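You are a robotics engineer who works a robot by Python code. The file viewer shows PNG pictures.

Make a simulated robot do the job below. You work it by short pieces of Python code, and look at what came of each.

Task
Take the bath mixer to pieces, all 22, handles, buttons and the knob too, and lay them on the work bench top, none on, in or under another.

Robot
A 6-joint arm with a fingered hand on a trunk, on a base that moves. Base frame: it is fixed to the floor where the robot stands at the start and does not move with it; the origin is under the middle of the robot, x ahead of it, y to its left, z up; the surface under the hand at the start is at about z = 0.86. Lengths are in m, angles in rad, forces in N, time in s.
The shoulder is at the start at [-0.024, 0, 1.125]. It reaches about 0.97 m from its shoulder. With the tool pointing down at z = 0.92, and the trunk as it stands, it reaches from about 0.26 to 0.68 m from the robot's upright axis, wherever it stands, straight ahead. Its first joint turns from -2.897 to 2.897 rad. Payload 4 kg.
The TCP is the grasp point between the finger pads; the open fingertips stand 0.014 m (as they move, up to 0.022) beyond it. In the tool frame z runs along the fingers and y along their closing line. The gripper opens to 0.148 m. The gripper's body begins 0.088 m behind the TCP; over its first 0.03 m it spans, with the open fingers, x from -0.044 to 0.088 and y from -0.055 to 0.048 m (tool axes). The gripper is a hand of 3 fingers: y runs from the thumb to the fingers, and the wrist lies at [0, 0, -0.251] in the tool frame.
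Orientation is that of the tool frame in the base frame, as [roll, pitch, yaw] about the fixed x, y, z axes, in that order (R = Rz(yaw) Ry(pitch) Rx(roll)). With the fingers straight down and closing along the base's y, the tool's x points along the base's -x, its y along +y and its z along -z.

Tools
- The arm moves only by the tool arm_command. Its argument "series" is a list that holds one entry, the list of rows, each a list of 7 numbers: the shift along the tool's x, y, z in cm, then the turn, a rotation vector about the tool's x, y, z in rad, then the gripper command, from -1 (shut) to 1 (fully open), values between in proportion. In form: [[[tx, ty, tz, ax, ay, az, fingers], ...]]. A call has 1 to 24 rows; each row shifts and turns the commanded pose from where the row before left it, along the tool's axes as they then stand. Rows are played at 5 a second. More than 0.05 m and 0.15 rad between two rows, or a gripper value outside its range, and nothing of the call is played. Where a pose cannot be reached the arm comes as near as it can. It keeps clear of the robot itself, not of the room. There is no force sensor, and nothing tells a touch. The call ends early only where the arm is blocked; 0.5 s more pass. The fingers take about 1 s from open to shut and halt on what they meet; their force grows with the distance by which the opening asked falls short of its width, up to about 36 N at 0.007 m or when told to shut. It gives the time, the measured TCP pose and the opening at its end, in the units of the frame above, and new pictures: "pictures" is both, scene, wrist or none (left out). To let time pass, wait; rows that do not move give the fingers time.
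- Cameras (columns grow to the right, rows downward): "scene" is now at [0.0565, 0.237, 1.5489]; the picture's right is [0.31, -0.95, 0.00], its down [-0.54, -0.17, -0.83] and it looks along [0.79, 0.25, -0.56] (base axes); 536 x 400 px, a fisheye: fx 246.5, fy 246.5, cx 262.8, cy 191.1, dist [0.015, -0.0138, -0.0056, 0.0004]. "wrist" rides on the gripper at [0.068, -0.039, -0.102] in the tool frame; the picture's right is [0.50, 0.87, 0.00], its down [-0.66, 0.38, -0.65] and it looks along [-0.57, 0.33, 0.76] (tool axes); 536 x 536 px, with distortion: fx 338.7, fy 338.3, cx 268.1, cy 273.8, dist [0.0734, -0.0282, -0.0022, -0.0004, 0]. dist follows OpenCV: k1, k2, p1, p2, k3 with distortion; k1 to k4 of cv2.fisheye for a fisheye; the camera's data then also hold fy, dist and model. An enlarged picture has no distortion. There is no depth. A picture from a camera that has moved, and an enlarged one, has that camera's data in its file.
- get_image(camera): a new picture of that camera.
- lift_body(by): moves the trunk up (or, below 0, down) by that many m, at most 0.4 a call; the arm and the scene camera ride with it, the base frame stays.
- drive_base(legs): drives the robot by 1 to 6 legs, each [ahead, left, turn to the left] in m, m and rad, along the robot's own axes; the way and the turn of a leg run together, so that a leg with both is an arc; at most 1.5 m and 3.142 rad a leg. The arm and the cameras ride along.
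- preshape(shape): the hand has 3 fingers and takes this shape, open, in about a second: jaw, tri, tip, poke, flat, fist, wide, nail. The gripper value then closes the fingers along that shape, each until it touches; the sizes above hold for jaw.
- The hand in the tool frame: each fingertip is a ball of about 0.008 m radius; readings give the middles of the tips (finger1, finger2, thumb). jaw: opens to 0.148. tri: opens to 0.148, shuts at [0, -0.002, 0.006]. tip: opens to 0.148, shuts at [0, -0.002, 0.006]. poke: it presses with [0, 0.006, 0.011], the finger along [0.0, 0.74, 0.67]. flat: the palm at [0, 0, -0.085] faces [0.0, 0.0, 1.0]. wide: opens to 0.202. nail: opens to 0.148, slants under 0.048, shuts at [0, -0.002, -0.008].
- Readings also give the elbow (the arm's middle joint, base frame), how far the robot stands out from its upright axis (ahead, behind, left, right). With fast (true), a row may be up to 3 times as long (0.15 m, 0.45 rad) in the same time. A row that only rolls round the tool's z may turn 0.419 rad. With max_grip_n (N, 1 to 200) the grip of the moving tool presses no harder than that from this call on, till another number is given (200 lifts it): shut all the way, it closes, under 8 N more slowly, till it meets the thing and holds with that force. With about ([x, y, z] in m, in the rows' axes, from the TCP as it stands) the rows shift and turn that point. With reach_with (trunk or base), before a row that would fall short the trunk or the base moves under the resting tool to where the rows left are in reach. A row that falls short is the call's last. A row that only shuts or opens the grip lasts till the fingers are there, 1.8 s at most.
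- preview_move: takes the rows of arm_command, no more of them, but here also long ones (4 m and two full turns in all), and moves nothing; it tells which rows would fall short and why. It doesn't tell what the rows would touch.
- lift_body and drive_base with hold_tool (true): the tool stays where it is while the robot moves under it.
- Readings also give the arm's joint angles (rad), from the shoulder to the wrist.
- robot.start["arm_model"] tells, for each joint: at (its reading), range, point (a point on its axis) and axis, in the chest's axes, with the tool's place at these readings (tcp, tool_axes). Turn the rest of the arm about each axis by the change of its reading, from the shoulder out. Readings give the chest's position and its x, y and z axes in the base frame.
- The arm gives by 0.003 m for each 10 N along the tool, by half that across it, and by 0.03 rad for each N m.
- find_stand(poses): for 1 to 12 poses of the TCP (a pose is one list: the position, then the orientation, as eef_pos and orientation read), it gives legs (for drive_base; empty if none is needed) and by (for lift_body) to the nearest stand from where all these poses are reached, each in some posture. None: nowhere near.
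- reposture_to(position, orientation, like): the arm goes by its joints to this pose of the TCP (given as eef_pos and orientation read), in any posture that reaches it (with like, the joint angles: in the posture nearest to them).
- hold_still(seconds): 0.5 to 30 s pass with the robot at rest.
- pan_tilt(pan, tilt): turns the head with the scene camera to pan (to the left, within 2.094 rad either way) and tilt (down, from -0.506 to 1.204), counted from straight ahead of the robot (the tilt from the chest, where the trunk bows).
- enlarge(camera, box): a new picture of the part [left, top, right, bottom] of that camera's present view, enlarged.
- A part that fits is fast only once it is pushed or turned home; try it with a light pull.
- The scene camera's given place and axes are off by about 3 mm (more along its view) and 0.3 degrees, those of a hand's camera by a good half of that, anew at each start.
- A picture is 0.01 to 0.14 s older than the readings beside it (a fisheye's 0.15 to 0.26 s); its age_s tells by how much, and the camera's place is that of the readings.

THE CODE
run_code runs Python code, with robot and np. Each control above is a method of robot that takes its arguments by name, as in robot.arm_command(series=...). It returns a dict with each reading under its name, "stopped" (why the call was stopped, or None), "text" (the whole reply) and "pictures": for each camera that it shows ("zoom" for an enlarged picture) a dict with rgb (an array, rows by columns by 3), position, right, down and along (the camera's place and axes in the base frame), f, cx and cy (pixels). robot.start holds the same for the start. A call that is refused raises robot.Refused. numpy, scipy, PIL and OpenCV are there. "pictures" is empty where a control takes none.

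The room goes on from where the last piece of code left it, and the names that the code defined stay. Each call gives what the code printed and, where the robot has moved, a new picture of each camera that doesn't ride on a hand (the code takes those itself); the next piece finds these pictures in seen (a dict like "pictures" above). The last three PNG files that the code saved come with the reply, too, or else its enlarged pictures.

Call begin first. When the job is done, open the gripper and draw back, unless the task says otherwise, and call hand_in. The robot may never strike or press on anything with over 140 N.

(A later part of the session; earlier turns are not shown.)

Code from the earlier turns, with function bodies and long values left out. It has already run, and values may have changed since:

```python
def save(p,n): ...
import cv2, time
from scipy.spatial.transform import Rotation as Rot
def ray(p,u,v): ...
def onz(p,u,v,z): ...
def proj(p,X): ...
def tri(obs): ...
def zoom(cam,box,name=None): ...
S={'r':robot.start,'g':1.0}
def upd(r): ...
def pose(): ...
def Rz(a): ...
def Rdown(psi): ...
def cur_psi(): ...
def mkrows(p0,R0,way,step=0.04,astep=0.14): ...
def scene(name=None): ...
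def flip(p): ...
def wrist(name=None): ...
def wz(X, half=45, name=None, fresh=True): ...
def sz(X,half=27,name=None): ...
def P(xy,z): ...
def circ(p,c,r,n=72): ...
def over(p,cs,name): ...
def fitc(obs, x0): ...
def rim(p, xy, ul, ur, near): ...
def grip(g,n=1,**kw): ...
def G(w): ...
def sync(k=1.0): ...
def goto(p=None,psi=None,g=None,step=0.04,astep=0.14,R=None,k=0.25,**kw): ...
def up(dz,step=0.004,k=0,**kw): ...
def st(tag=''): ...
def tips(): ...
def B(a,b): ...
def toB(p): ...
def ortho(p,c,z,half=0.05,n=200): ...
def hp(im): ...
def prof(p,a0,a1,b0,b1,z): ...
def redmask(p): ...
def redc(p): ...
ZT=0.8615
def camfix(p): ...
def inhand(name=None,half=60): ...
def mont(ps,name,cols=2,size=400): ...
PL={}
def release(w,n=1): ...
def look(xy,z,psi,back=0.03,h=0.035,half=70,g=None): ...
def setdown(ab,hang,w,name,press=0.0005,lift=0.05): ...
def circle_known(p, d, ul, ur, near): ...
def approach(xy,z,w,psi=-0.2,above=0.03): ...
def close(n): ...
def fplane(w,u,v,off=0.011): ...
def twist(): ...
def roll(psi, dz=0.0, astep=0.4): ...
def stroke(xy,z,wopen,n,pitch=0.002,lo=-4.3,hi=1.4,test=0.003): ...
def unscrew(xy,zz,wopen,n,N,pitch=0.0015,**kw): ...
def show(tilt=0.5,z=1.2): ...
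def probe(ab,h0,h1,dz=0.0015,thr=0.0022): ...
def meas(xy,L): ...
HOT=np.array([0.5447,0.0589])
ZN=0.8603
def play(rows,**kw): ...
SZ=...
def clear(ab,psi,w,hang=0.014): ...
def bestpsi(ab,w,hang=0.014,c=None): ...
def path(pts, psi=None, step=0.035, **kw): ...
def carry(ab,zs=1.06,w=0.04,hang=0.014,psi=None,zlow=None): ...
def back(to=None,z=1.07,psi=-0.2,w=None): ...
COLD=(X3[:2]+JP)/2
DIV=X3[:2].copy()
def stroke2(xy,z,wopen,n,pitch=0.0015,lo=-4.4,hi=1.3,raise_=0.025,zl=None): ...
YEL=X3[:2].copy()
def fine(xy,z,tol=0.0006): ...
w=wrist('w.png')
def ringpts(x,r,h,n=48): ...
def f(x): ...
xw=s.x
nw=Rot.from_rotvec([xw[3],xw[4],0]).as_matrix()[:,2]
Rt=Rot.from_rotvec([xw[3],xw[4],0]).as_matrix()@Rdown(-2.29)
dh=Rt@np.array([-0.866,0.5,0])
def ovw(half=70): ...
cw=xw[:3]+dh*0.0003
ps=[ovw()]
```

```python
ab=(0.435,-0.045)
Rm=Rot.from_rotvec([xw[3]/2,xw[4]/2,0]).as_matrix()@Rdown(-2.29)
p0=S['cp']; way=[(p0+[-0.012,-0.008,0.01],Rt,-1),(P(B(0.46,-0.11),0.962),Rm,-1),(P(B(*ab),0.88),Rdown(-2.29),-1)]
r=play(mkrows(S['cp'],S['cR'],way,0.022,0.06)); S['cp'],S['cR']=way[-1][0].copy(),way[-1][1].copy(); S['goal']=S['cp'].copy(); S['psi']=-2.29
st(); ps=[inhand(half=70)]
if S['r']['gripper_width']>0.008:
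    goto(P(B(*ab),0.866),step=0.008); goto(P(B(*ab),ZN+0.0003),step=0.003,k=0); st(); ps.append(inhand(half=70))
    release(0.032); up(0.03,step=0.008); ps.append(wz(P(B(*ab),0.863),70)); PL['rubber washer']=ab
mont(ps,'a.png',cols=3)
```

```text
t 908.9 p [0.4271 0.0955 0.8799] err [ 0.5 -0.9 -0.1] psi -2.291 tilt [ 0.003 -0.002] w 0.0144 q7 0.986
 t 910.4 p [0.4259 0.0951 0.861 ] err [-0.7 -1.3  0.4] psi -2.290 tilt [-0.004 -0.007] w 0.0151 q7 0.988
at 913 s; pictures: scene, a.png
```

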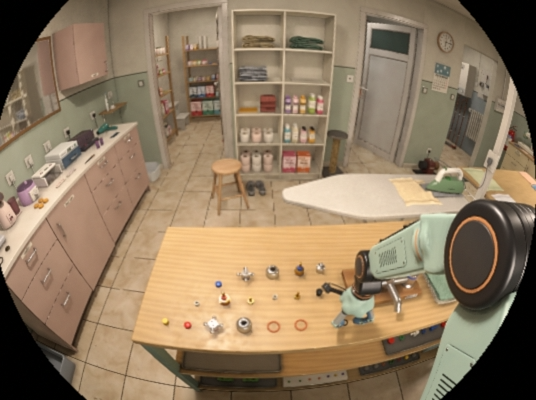

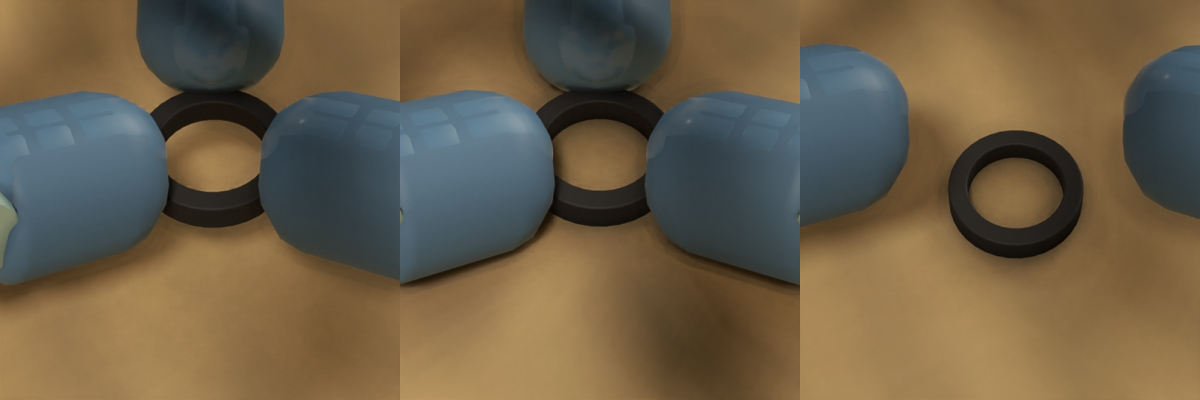

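```python
for uv in [(211,267),(419,265),(200,378),(463,376)]: print(toB(onz(w,*uv,0.8815)))
goto(P(B(0.44,-0.045),0.97)); path([P(B(0.48,-0.08),1.04),P(YEL,1.04)],psi=-1.77)
a2=look(YEL,0.96,-1.77,back=0.04,h=0.05,half=50,g=G(0.047))
a1=look(YEL,0.96,-0.2,back=0.02,h=0.05,half=50)
mont([a1,a2],'b.png',size=536)
```

```text
[ 0.6289 -0.0752]
[ 0.6318 -0.3474]
[ 0.4813 -0.0799]
[ 0.4846 -0.3464]
at 919 s; pictures: scene, b.png
```

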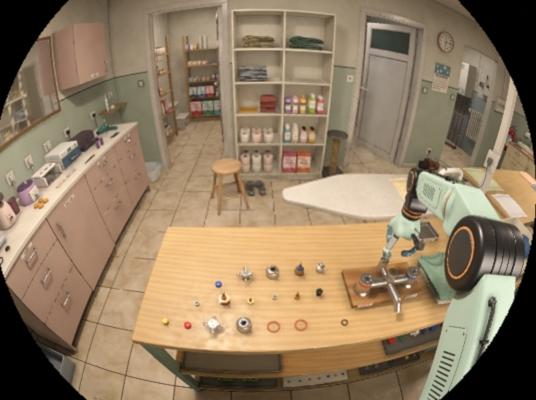

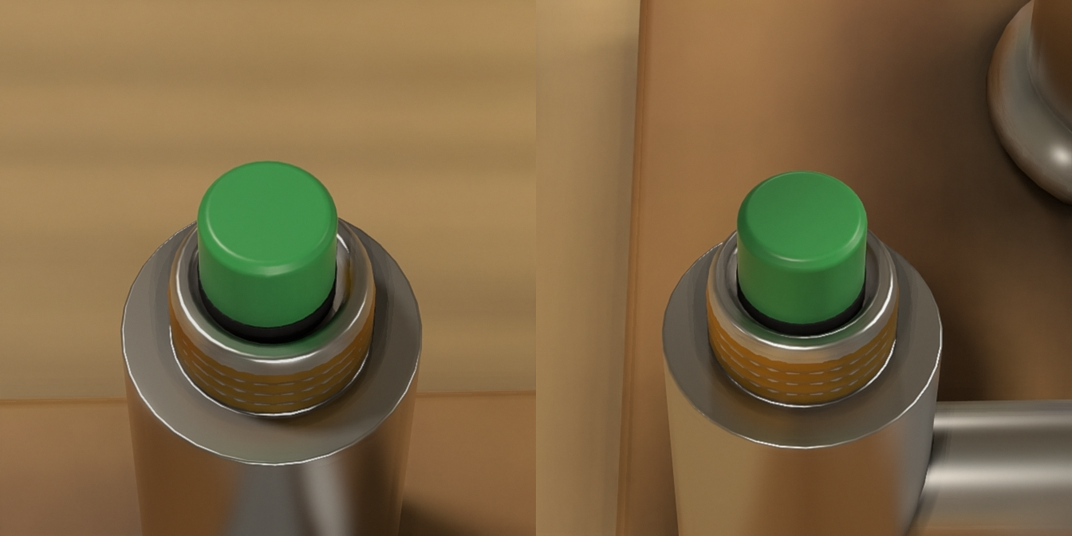

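```python
X,e=tri([(a1,267.5,217),(a2,266,221)]); print('green top',X,e); GR=X[:2].copy()
goto(P(GR,0.99),psi=-0.2,g=G(0.028)); goto(P(GR,0.965),step=0.008); goto(P(GR,0.9575),step=0.003); fine(GR,0.9575); ps=[wz(P(GR,0.962),70)]
close(5); ps.append(wz(P(GR,0.962),70))
up(0.005,step=0.002); st(); ps.append(wz(P(GR,0.962),70))
mont(ps,'a.png',cols=3,size=450)
```

```text
green top [ 0.6349 -0.0054  0.9683] [0.0001, 0.0001]
fine t 922.3 p [ 0.6364 -0.0052  0.9573] err [ 1.1  0.2 -0.1] psi -0.199 tilt [-0.001 -0.004] w 0.0269 q7 -1.379
closed t 924.0 p [ 0.6363 -0.0052  0.9574] err [ 1.   0.2 -0. ] psi -0.199 tilt [-0.001 -0.004] w 0.0112 q7 -1.379
tips [[0.0118, 0.0057, -0.0075], [-0.0111, 0.0059, -0.0078], [0.0002, -0.0138, -0.009]]
 t 924.9 p [ 0.635  -0.0068  0.9624] err [ 0.1 -1.4 -0.1] psi -0.199 tilt [-0.001 -0.004] w 0.0112 q7 -1.381
at 925 s; pictures: scene, a.png
```

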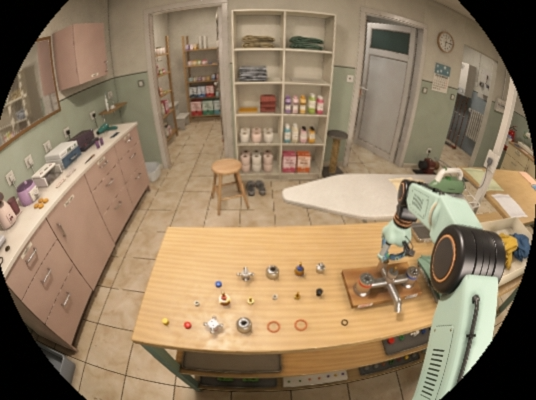

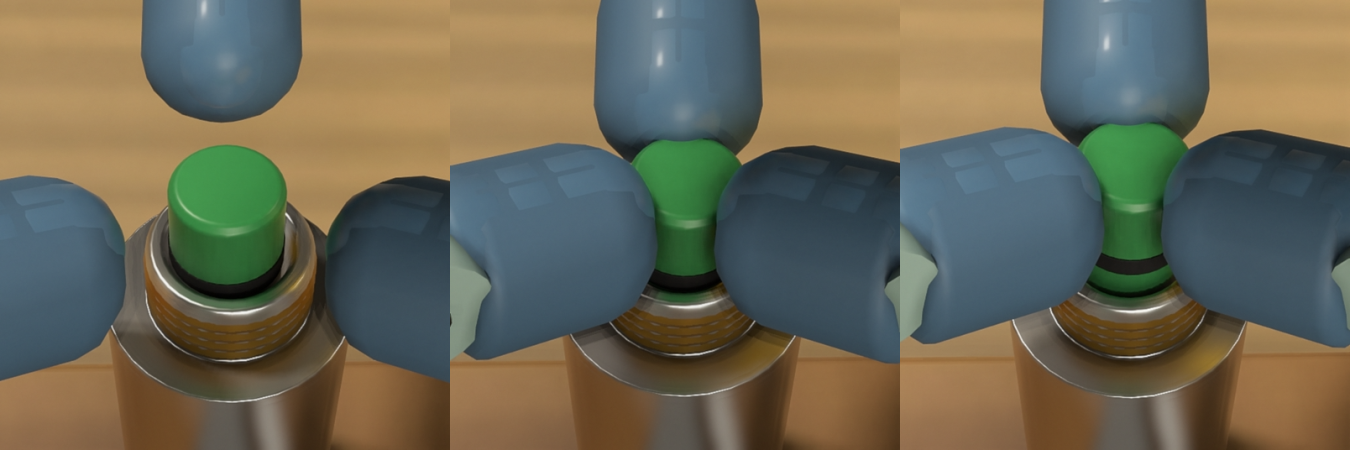

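```python
up(0.012,step=0.004,max_grip_n=4); st(); q=wz(P(GR,0.966),70,'a.png'); print(pose()[0])
```

```text
t 926.1 p [ 0.6343 -0.0062  0.9746] err [-0.6 -0.8  0.1] psi -0.199 tilt [-0.001 -0.004] w 0.0111 q7 -1.381
[ 0.6343 -0.0062  0.9746]
at 926 s; pictures: scene, a.png
```

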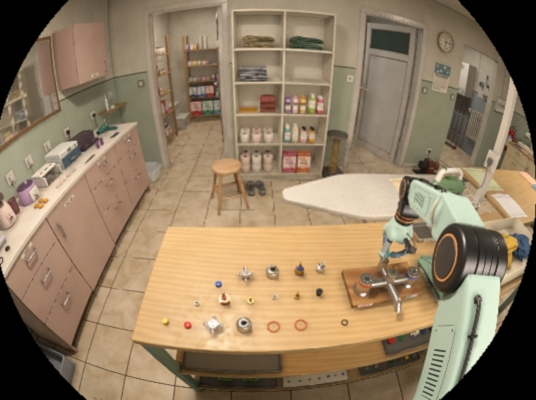

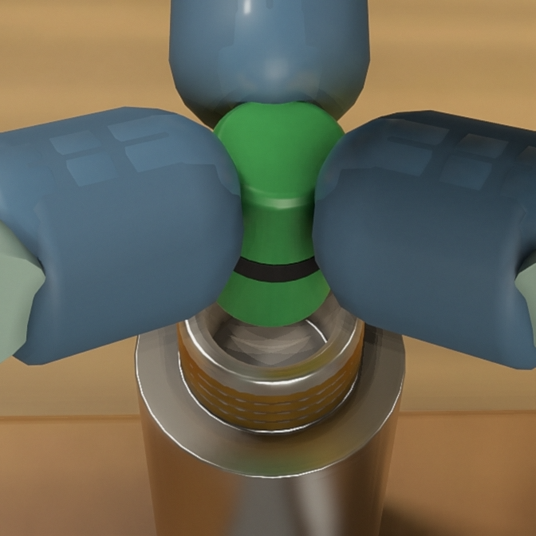

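```python
c=circle_known(q,0.0135,(210,158),(350,158),(278,205)); print(c)
zb=rim(q,c[:2],(213,275),(337,275),(274,327)); print(zb); hang=pose()[0][2]-zb['z']; print('hang',hang)
hang=float(np.clip(hang,0.005,0.014))
ab=(0.675,-0.10)
up(0.008,step=0.008); path([P(B(0.635,-0.16),0.985),P(B(*ab),0.93)],step=0.022); goto(P(B(*ab),ZT+hang+0.012),step=0.015); st(); ps=[inhand(half=70)]
assert S['r']['gripper_width']>0.007
goto(P(B(*ab),ZT+hang+0.003),step=0.005); goto(P(B(*ab),ZT+hang-0.0005),step=0.002,k=0); st(); ps.append(inhand(half=70))
mont(ps,'a.png')
```

```text
[ 0.6377 -0.0056  0.9822]
{'d': np.float64(0.0134), 'z': np.float64(0.9613), 'off': np.float64(-0.0003)}
hang 0.013299999999999979
 t 929.9 p [0.6711 0.1204 0.8879] err [-0.3 -0.5  0.8] psi -0.199 tilt [-0.001 -0.004] w 0.0111 q7 -1.192
 t 931.3 p [0.6734 0.1202 0.8753] err [ 1.9 -0.8  1. ] psi -0.199 tilt [-0.001 -0.004] w 0.0111 q7 -1.192
at 931 s; pictures: scene, a.png
```

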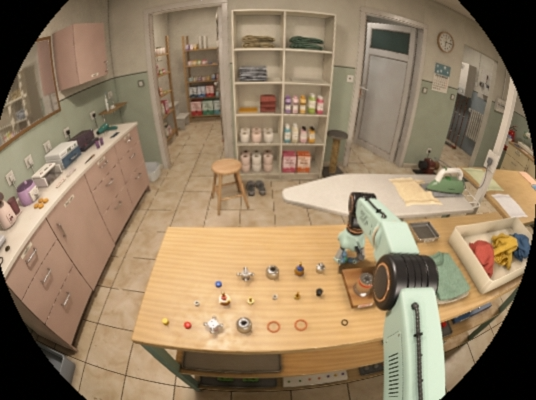

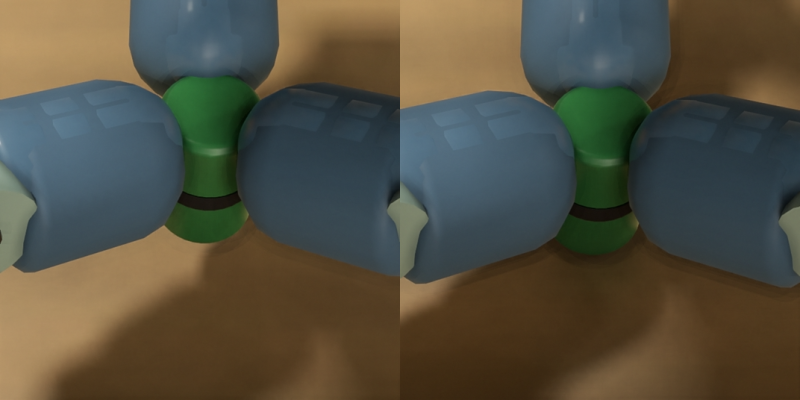

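```python
ps=[]
for h in [0.0113,0.0098,0.0083,0.007]:
    goto(P(B(*ab),ZT+h),step=0.002,k=0); m=pose()[0][2]; print(h,round(m-ZT,4),round(m-ZT-h,4)); ps.append(inhand(half=60))
    if m-ZT-h>0.0018: break
mont(ps,'a.png',cols=4,size=340)
```

```text
0.0113 0.0115 0.0002
0.0098 0.0111 0.0013
0.0083 0.0107 0.0024
at 933 s; pictures: scene, a.png
```

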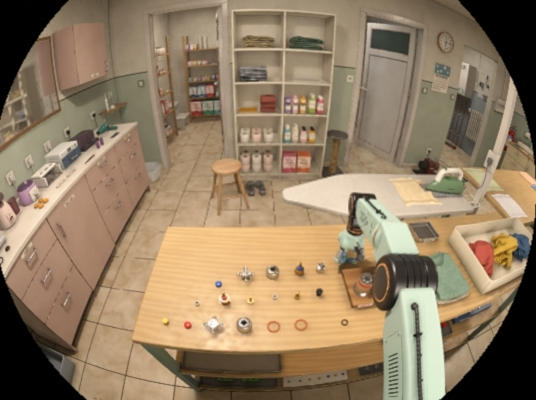

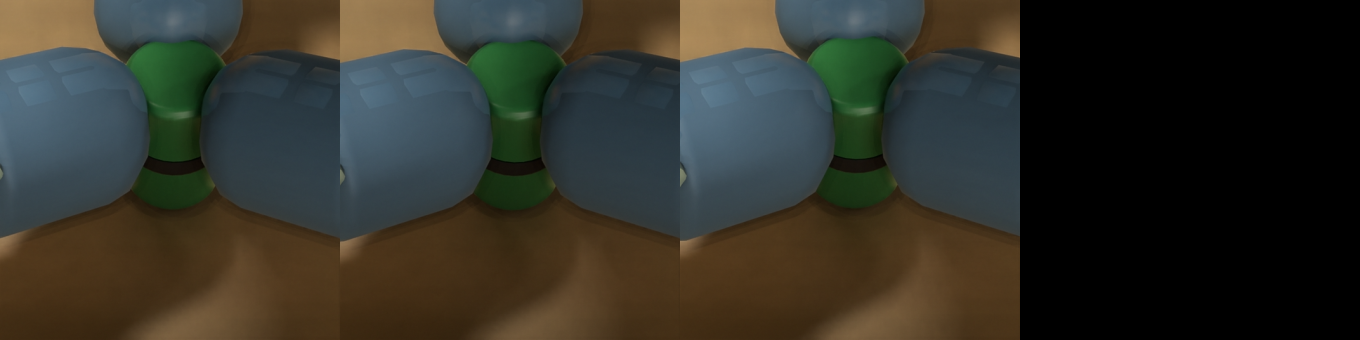

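```python
up(0.0015,step=0.002); release(0.02); release(0.03); up(0.035,step=0.008); ps=[wz(P(B(*ab),0.87),70)]; PL['green insert']=ab; SZ['green insert']=(0.007,0.022)
goto(P(B(0.665,-0.10),0.99)); goto(P(B(0.62,-0.15),1.04)); upd(robot.preshape(shape='tri')); S['g']=1
ps.append(look(YEL,0.95,-0.2,back=-0.035,h=0.09,half=45,g=G(0.1)))
a1=look(DIV,0.97,-0.2,back=0.04,h=0.06,half=55)
a2=look(DIV,0.97,-1.77,back=0.04,h=0.06,half=55)
mont(ps,'a.png',size=450); mont([a1,a2],'b.png',size=536)
```

```text
at 944 s; pictures: scene, a.png, b.png
```

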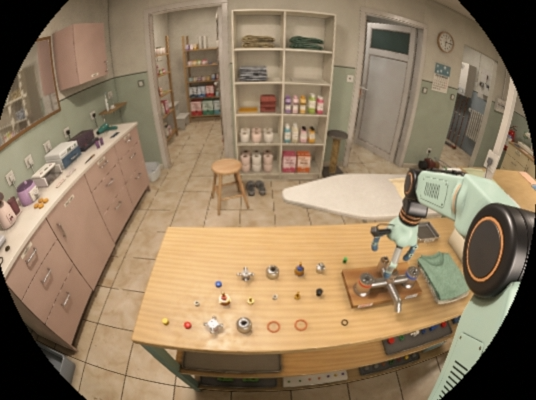

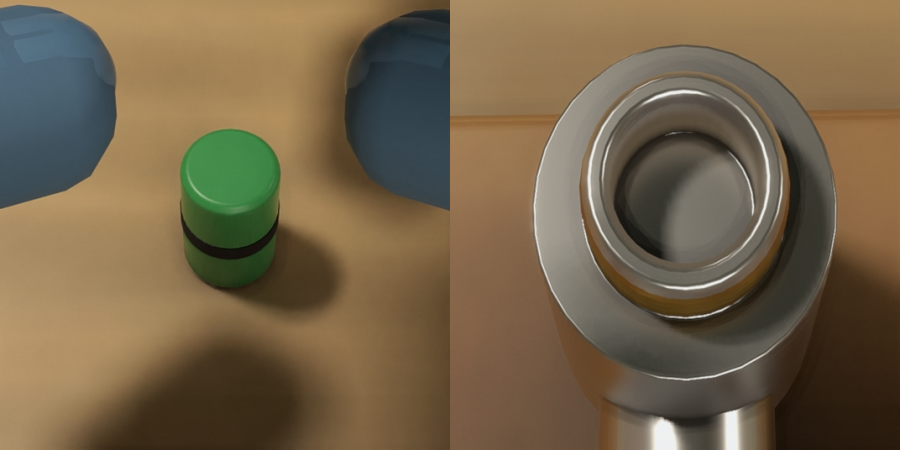

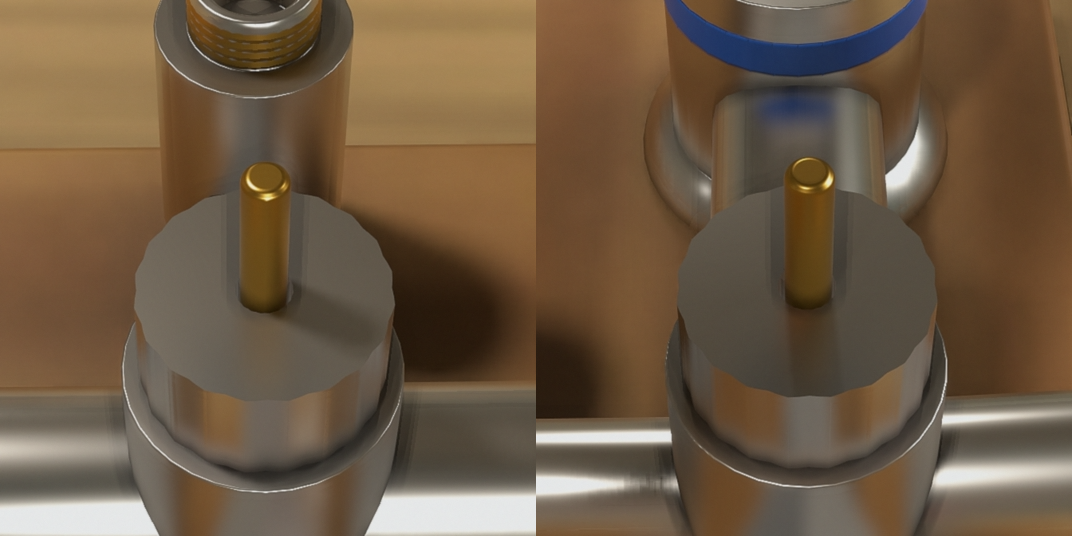

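```python
X3,e=tri([(a1,265,296),(a2,271,291)]); print('cap top',X3,e); DIV=X3[:2].copy()
goto(P(DIV,1.03),g=G(0.048)); roll(-4.5)
approach(DIV,0.9645,0.048,psi=-4.5,above=0.05); ps=[wz(P(DIV,0.958),75)]
close(18); ps.append(wz(P(DIV,0.958),75))
for a in [-4.35,-4.2,-4.05,-3.9]:
    goto(psi=a,astep=0.1,k=0); st(); tw=twist(); print('   twist',tw); ps.append(wz(P(DIV,0.958),75))
    if tw[:2].mean()<-0.15: break
mont(ps,'a.png',cols=3,size=450)
```

```text
cap top [ 0.5746 -0.0272  0.9652] [0.0, 0.0]
at t 950.7 p [ 0.5741 -0.0281  0.9658] err [-0.3 -0.7  1. ] psi -4.501 tilt [0.004 0.002] w 0.0486 q7 2.878
closed t 952.4 p [ 0.574  -0.0283  0.9655] err [-0.4 -0.9  0.7] psi -4.501 tilt [0.004 0.002] w 0.0295 q7 2.878
tips [[0.0175, 0.0109, 0.0061], [-0.0182, 0.0107, 0.0054], [0.0, -0.0234, 0.005]]
 t 953.3 p [ 0.5742 -0.0293  0.9652] err [-0.2 -1.9  0.4] psi -4.355 tilt [-0.004  0.004] w 0.0294 q7 2.728
   twist [0.11 0.08 0.  ]
 t 954.2 p [ 0.5742 -0.0288  0.9652] err [-0.2 -1.4  0.4] psi -4.208 tilt [-0.003  0.003] w 0.0294 q7 2.583
   twist [0.24 0.09 0.02]
 t 955.1 p [ 0.5726 -0.0282  0.9641] err [-1.8 -0.8 -0.7] psi -4.061 tilt [-0.003 -0.001] w 0.0294 q7 2.438
   twist [ 0.06 -0.01  0.02]
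 t 956.0 p [ 0.5727 -0.0282  0.9652] err [-1.7 -0.8  0.4] psi -3.904 tilt [-0.004 -0.007] w 0.0291 q7 2.286
   twist [-0.21 -0.26  0.02]
at 956 s; pictures: scene, a.png
```

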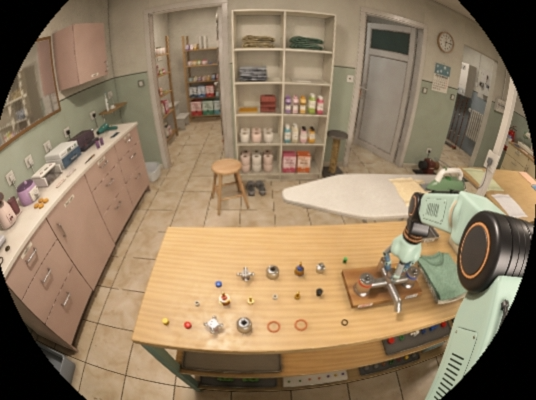

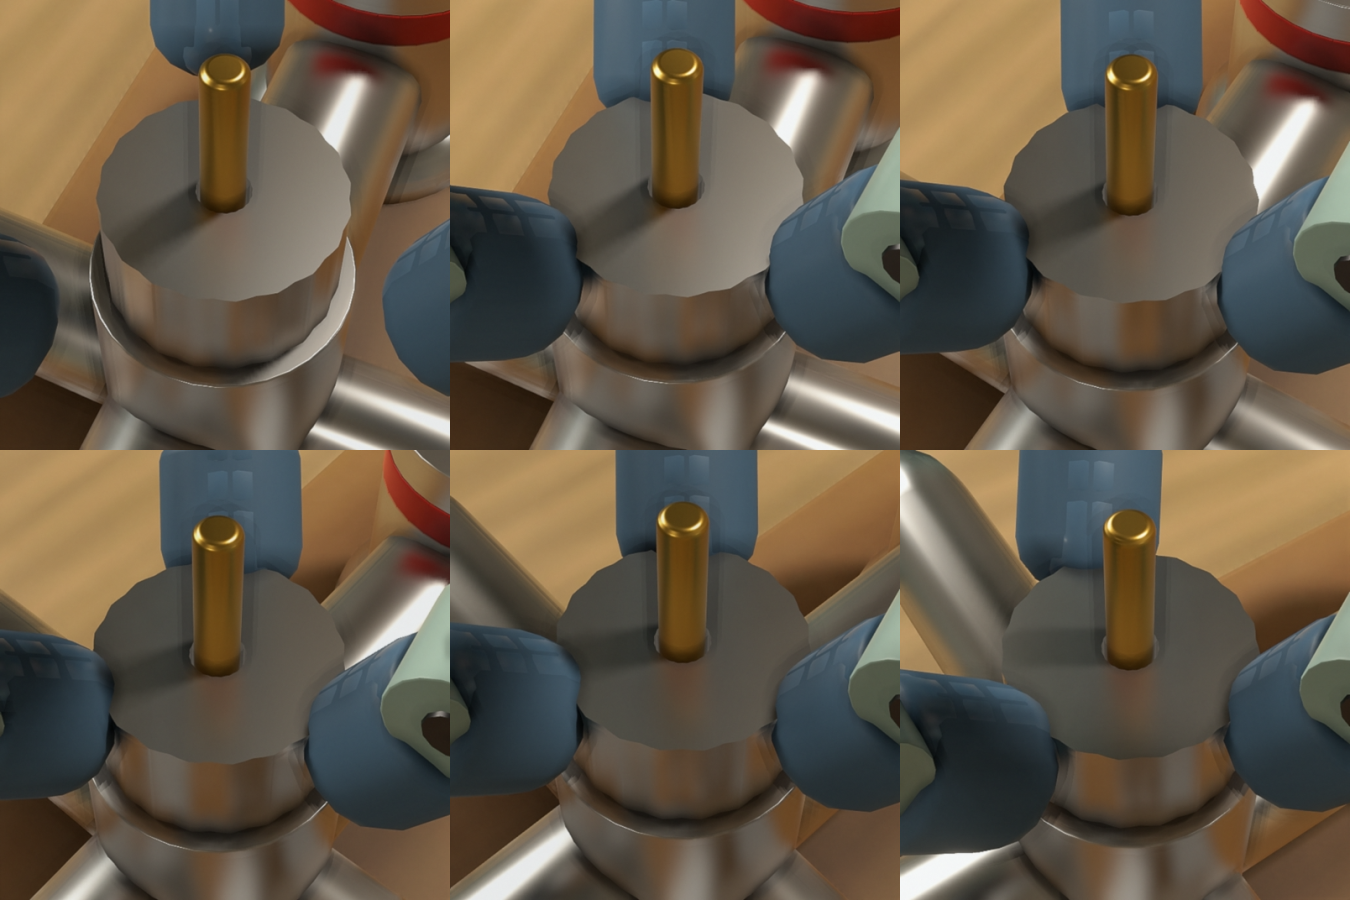

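```python
goto(psi=-3.75,astep=0.1,k=0,max_grip_n=10); print(twist())
roll(1.25,dz=0.0012); st(); print(twist())
zz=0.9655; ps=[wz(P(DIV,0.956),70)]*2
for i in range(3):
    d,q=stroke2(DIV,zz,0.046,10,lo=-4.5,hi=1.25,raise_=0.006); ps+=q; zz+=0.0013
    if d>0.0026: print('maybe free'); break
    up(-0.004,step=0.003)
mont(ps,'a.png',cols=4,size=380)
```

```text
[-0.02 -0.1   0.01]
 t 965.1 p [ 0.5731 -0.0284  0.9661] err [-1.3 -1.   0.1] psi 1.248 tilt [-0.006 -0.005] w 0.03 q7 -2.864
[ 0.05  0.01 -0.03]
turned t 982.4 p [ 0.5749 -0.0271  0.9653] err [ 0.3  0.1 -1.6] psi 1.257 tilt [ 0.001 -0.   ] w 0.0299 q7 -2.876
test t 983.1 p [ 0.5734 -0.0276  0.9668] err [-1.2 -0.4 -4.1] psi 1.255 tilt [-0.002  0.   ] w 0.0295 q7 -2.876
in test 0.0015 [ 0.08 -0.06  0.02]
turned t 1001.1 p [ 0.5732 -0.0277  0.9663] err [-1.4 -0.5 -1.9] psi 1.253 tilt [-0.002  0.   ] w 0.0306 q7 -2.873
test t 1002.1 p [ 0.5749 -0.0275  0.9681] err [ 0.3 -0.3 -4.1] psi 1.246 tilt [-0.002 -0.   ] w 0.0296 q7 -2.868
in test 0.0018 [ 0.01 -0.01 -0.01]
turned t 1020.0 p [ 0.5738 -0.0273  0.9668] err [-0.8 -0.1 -2.7] psi 1.246 tilt [-0.004 -0.002] w 0.0273 q7 -2.864
test t 1021.1 p [ 0.5743 -0.0283  0.9692] err [-0.3 -1.1 -4.3] psi 1.246 tilt [-0.003 -0.004] w 0.0274 q7 -2.864
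in test 0.0024 [ 0.01 -0.    0.02]
at 1022 s; pictures: scene, a.png
```

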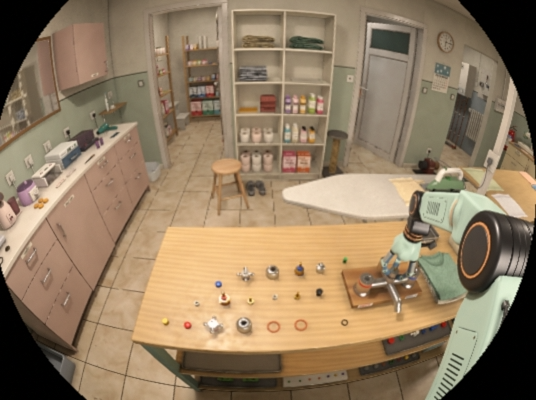

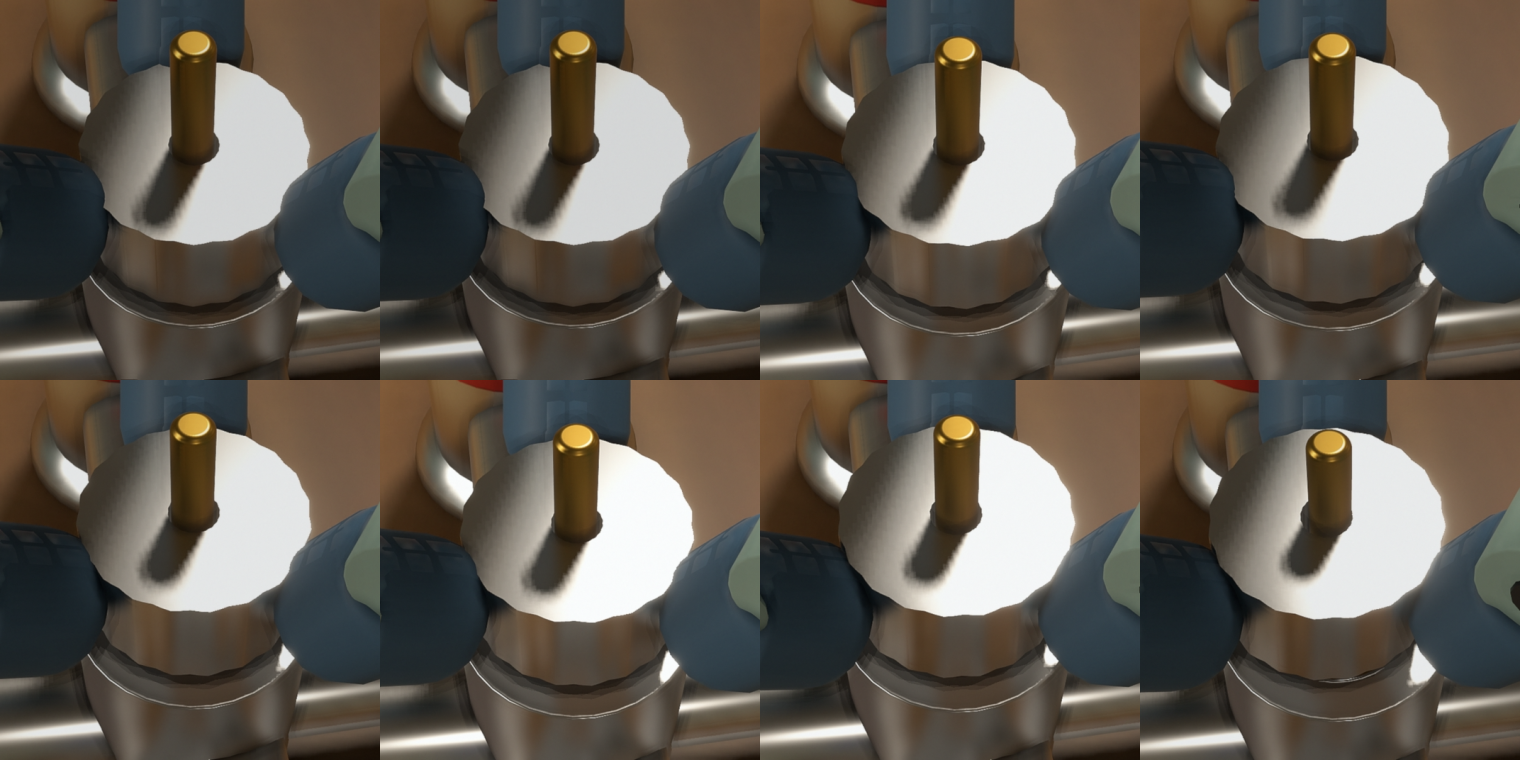

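```python
up(0.004,step=0.002); st(); up(0.003,step=0.002); st(); ps=[wz(P(DIV,0.96),80)]
assert pose()[0][2]-S['cp'][2]>-0.0055
up(0.008,step=0.003); st(); ps.append(wz(P(DIV,0.963),80))
mont(ps,'a.png',size=500)
```

```text
t 1022.5 p [ 0.5748 -0.0277  0.9704] err [ 0.2 -0.5 -3.1] psi 1.246 tilt [-0.005 -0.004] w 0.0274 q7 -2.864
 t 1023.3 p [ 0.5746 -0.0281  0.9739] err [ 0.  -0.9 -2.6] psi 1.246 tilt [-0.005 -0.004] w 0.0275 q7 -2.864
 t 1024.2 p [ 0.5748 -0.027   0.9824] err [ 0.2  0.2 -2.1] psi 1.246 tilt [-0.005 -0.004] w 0.0279 q7 -2.864
at 1024 s; pictures: scene, a.png
```

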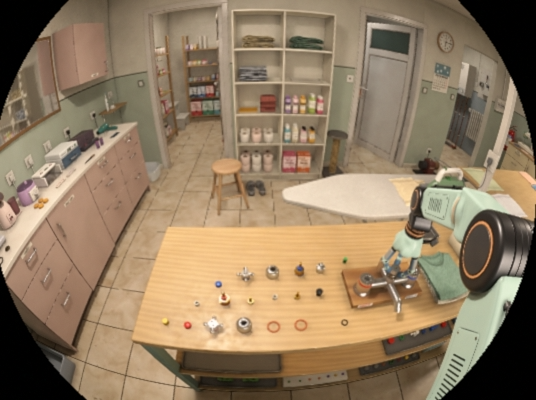

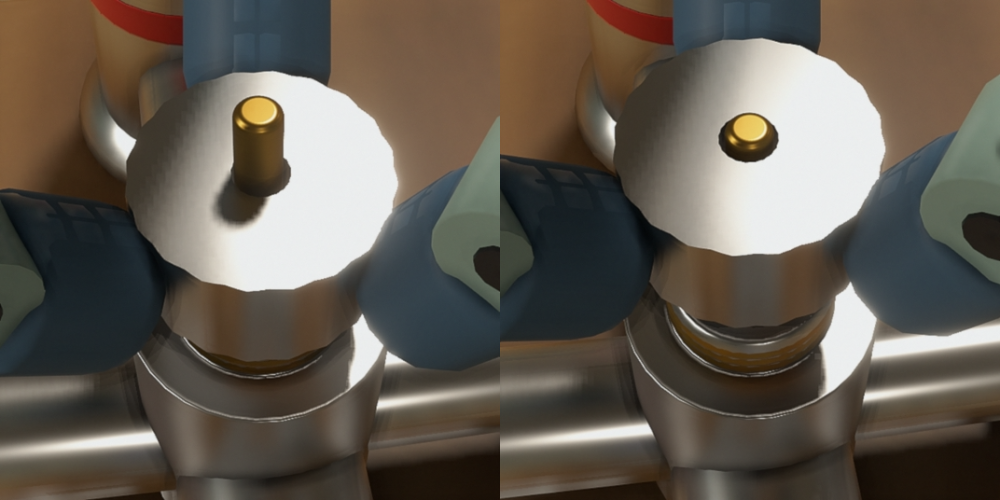

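```python
up(0.012,step=0.004); st(); ps=[wz(P(DIV,0.965),90)]
up(0.025,step=0.005); st(); ps+=[wz(P(DIV,0.975),100),sz(P(DIV,0.985),22)]
mont(ps,'a.png',cols=3,size=480)
```

```text
t 1025.4 p [ 0.574  -0.0263  0.9932] err [-0.6  0.9 -3.3] psi 1.246 tilt [-0.005 -0.004] w 0.0279 q7 -2.864
 t 1026.8 p [ 0.5742 -0.0277  1.0179] err [-0.4 -0.5 -3.6] psi 1.246 tilt [-0.002 -0.002] w 0.0278 q7 -2.864
at 1027 s; pictures: scene, a.png
```

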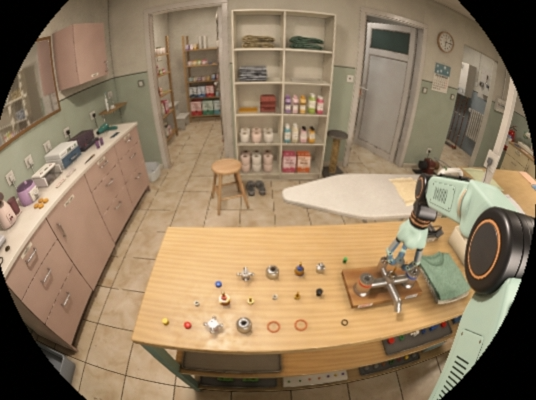

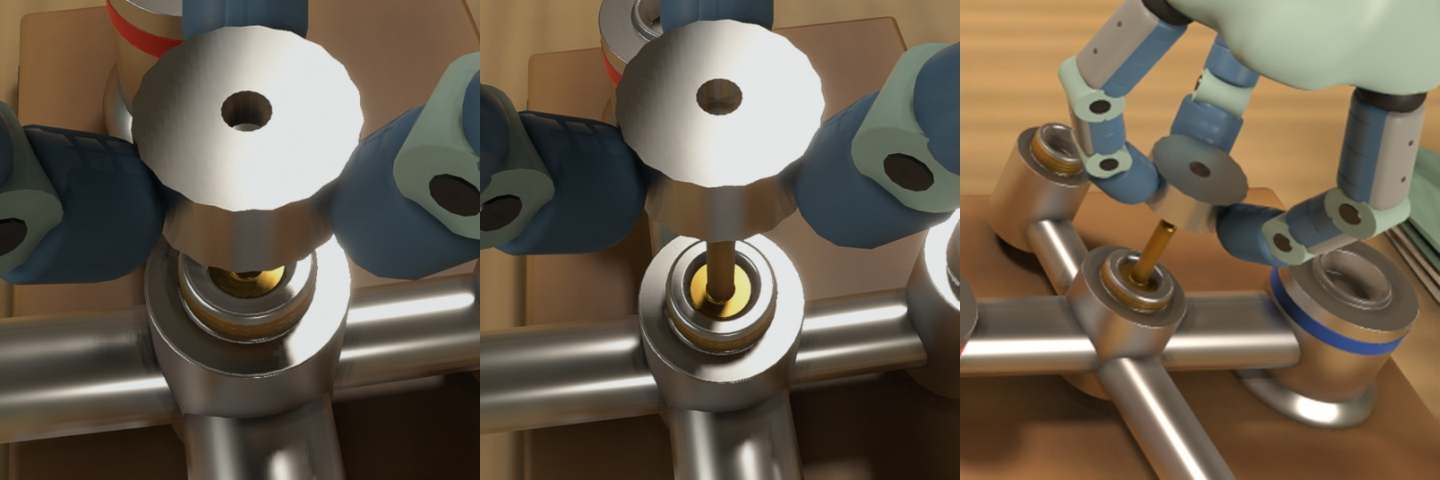

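```python
sync(0.8); S['goal']=S['cp'].copy()
ab=(0.445,0.02)
psi=bestpsi(ab,0.046,0.014,c=0.6)
path([P(B(0.45,-0.17),1.02),P(B(*ab),0.95)],psi=psi); goto(P(B(*ab),0.90),step=0.02); st()
ps=setdown(ab,0.0145,0.046,'diverter cap',lift=0.045); SZ['diverter cap']=(0.016,0.018)
back(DIV,z=1.05)
a1=look(DIV,0.965,-0.2,back=0.03,h=0.07,half=60,g=G(0.08))
a2=look(DIV,0.965,-1.77,back=0.03,h=0.07,half=60)
mont(ps,'a.png',cols=3,size=300); mont([a1,a2],'b.png',size=536)
```

```text
psi 0.75 clear 0.0193
 t 1030.0 p [0.4146 0.1627 0.8998] err [-0.5  1.1 -0.1] psi 0.756 tilt [-0.002  0.002] w 0.0284 q7 -1.904
down t 1031.5 p [0.4135 0.162  0.8763] err [-1.8  0.8  0.8] psi 0.747 tilt [ 0. -0.] w 0.0281 q7 -1.892
at 1040 s; pictures: scene, a.png, b.png
```

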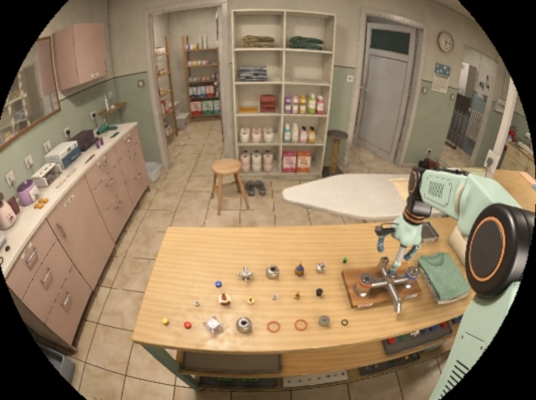

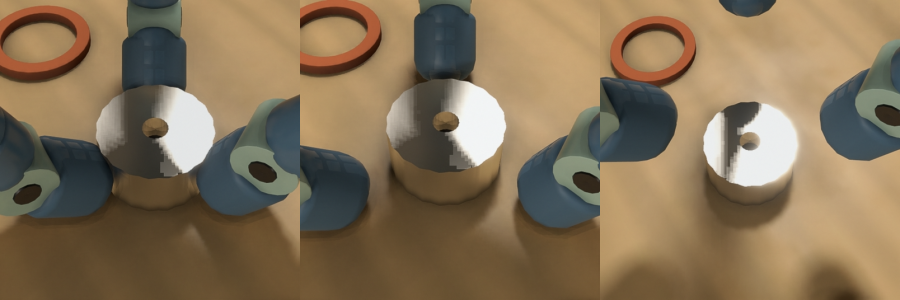

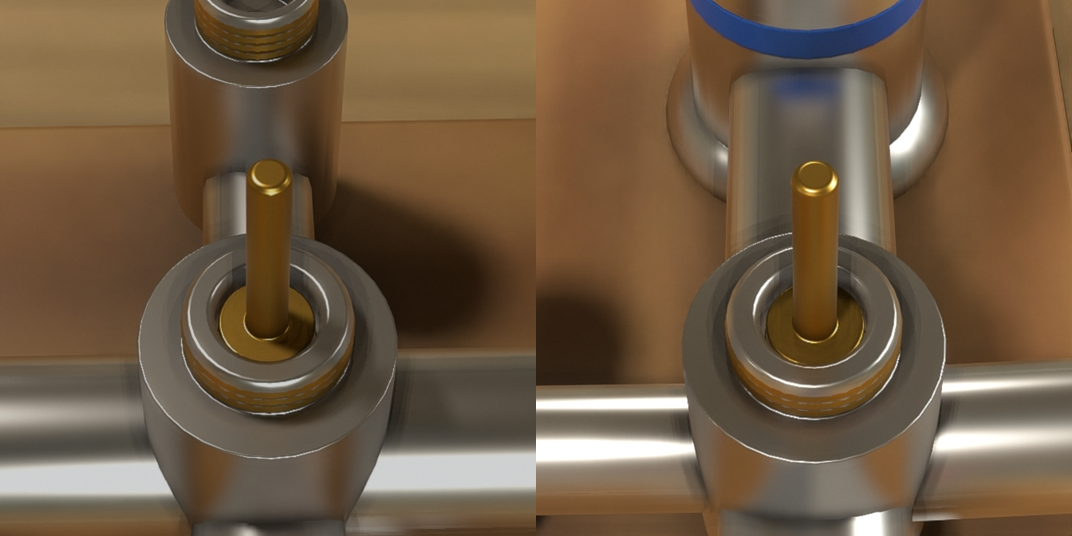

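```python
X,e=tri([(a1,269,174),(a2,279,176)]); print('stem top',X,e)
X2,e=tri([(a1,267,322),(a2,279,325)]); print('disc',X2,e); PG=(X[:2]+X2[:2])/2
approach(PG,0.975,0.026,above=0.04); ps=[wz(P(PG,0.963),75)]
close(6)
up(0.005,step=0.002); st(); ps.append(wz(P(PG,0.963),75))
assert pose()[0][2]-S['cp'][2]>-0.003
up(0.008,step=0.003); st(); ps.append(wz(P(PG,0.963),75))
mont(ps,'a.png',cols=3,size=450)
```

```text
stem top [ 0.5732 -0.0274  0.9872] [0.0005, 0.0005]
disc [ 0.5732 -0.0273  0.9526] [0.0007, 0.0007]
at t 1046.1 p [ 0.5734 -0.0276  0.9753] err [ 0.1 -0.2  0.2] psi -0.205 tilt [ 0.001 -0.005] w 0.0253 q7 -1.412
closed t 1047.8 p [ 0.5735 -0.0277  0.9752] err [ 0.2 -0.3  0.1] psi -0.205 tilt [ 0.001 -0.005] w 0.0017 q7 -1.412
tips [[0.007, 0.0047, 0.0062], [-0.0077, 0.0048, 0.006], [-0.0002, -0.0076, 0.0057]]
 t 1048.7 p [ 0.5744 -0.0275  0.9793] err [ 1.2 -0.2 -0.7] psi -0.205 tilt [ 0.001 -0.005] w 0.0015 q7 -1.414
 t 1049.5 p [ 0.5726 -0.0271  0.988 ] err [-0.6  0.2  0. ] psi -0.205 tilt [ 0.001 -0.005] w 0.0015 q7 -1.414
at 1050 s; pictures: scene, a.png
```

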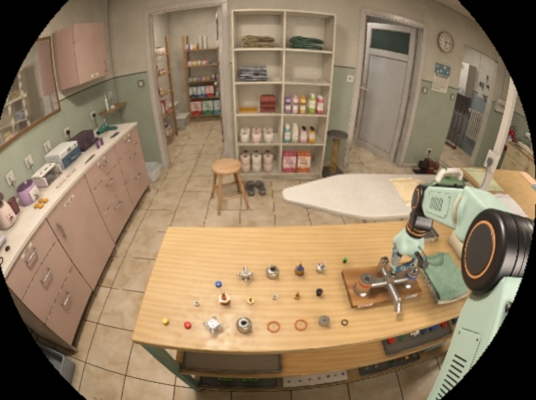

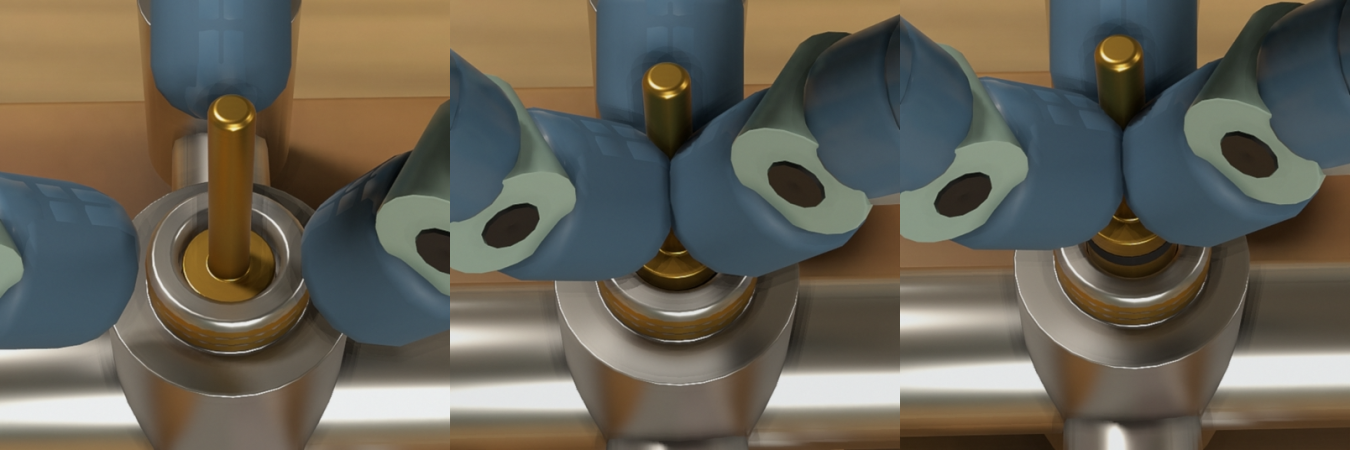

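```python
up(0.010,step=0.003); st(); ps=[wz(P(PG,0.963),75)]
up(0.022,step=0.005); st(); q=wz(P(PG,0.975),85); ps+=[q,sz(P(PG,0.985),22)]
mont(ps,'a.png',cols=3,size=536)
```

```text
t 1050.6 p [ 0.5721 -0.0258  0.9989] err [-1.1  1.5  0.9] psi -0.205 tilt [ 0.001 -0.005] w 0.0015 q7 -1.412
 t 1052.0 p [ 0.5743 -0.0263  1.0199] err [ 1.1  1.  -0.1] psi -0.205 tilt [ 0.001 -0.005] w 0.0018 q7 -1.412
at 1052 s; pictures: scene, a.png
```

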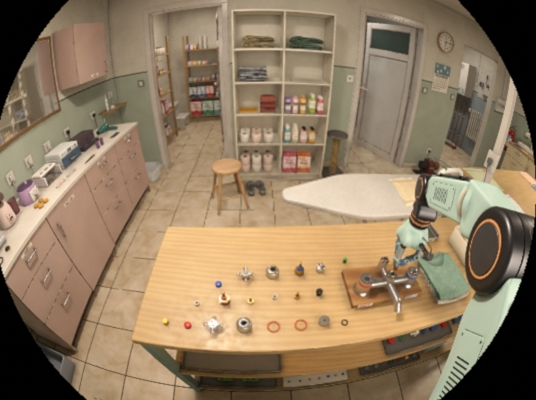

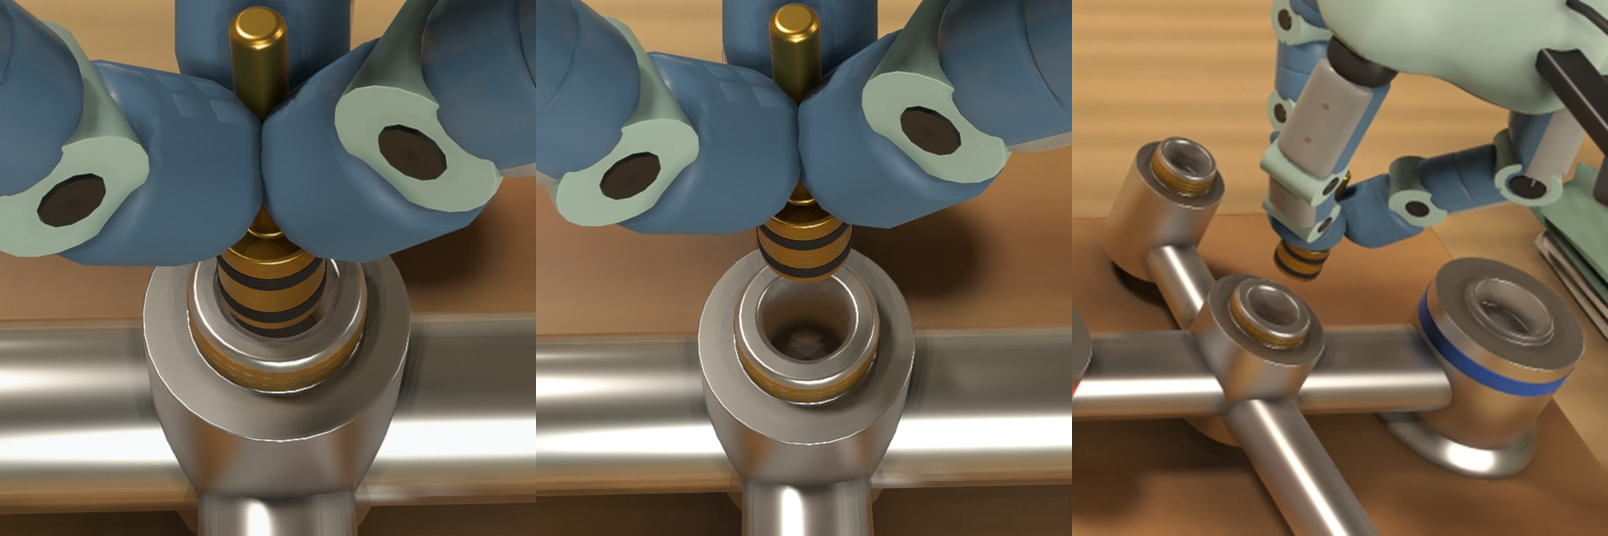

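```python
zb=rim(q,pose()[0][:2],(222,240),(316,240),(268,281)); print(zb,pose()[0][2]-zb['z'])
ab=(0.495,-0.028)
psi=bestpsi(ab,0.028,0.038)
path([P(B(0.47,-0.19),1.02),P(B(0.47,-0.05),1.0),P(B(*ab),0.96)],psi=psi,step=0.025); goto(P(B(*ab),0.92),step=0.02); st(); ps=[inhand(half=80)]
probe(ab,0.045,0.033,thr=0.0018); ps.append(inhand(half=80))
mont(ps,'a.png')
```

```text
{'d': np.float64(0.0138), 'z': np.float64(0.9824), 'off': np.float64(0.0008)} 0.03749999999999998
psi -0.65 clear 0.02
 t 1055.8 p [0.4793 0.1319 0.9213] err [1.  0.1 1. ] psi -0.654 tilt [-0.     0.001] w 0.0021 q7 -0.627
  hang 0.0435 err 0.0015
  hang 0.0420 err -0.0002
  hang 0.0405 err 0.0003
  hang 0.0390 err 0.0016
  hang 0.0375 err 0.0023
at 1059 s; pictures: scene, a.png
```

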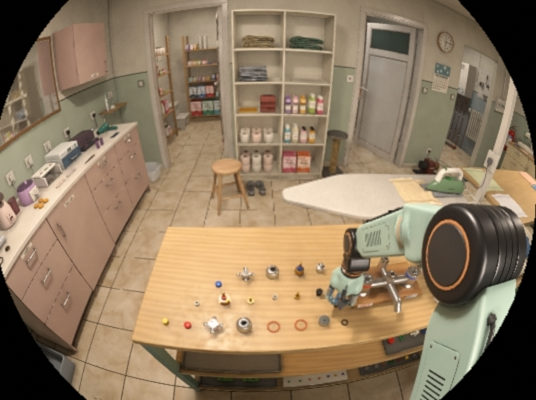

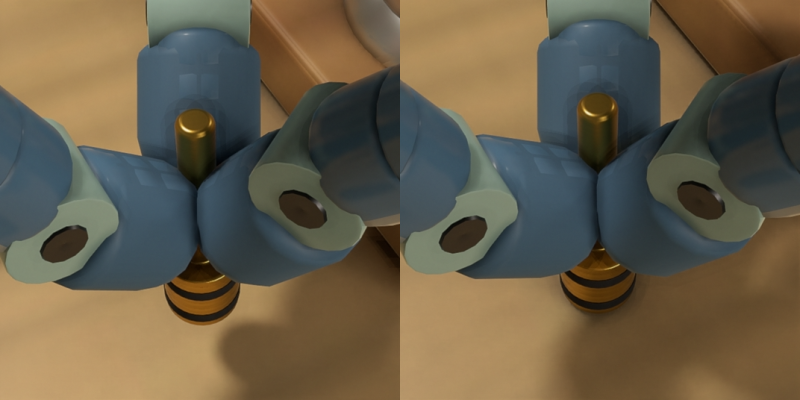

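```python
up(0.0015,step=0.002); release(0.012); release(0.028); up(0.05,step=0.01); ps=[wz(P(B(*ab),0.885),70)]; PL['plunger']=ab; SZ['plunger']=(0.007,0.052)
goto(P(B(*ab),1.04)); 
for c in (HOT,DIV,COLD):
    ps.append(look(c,0.945,-0.2,back=-0.058,h=0.09,half=42,g=G(0.1)))
mont(ps,'a.png',cols=2,size=536)
```

```text
at 1068 s; pictures: scene, a.png
```

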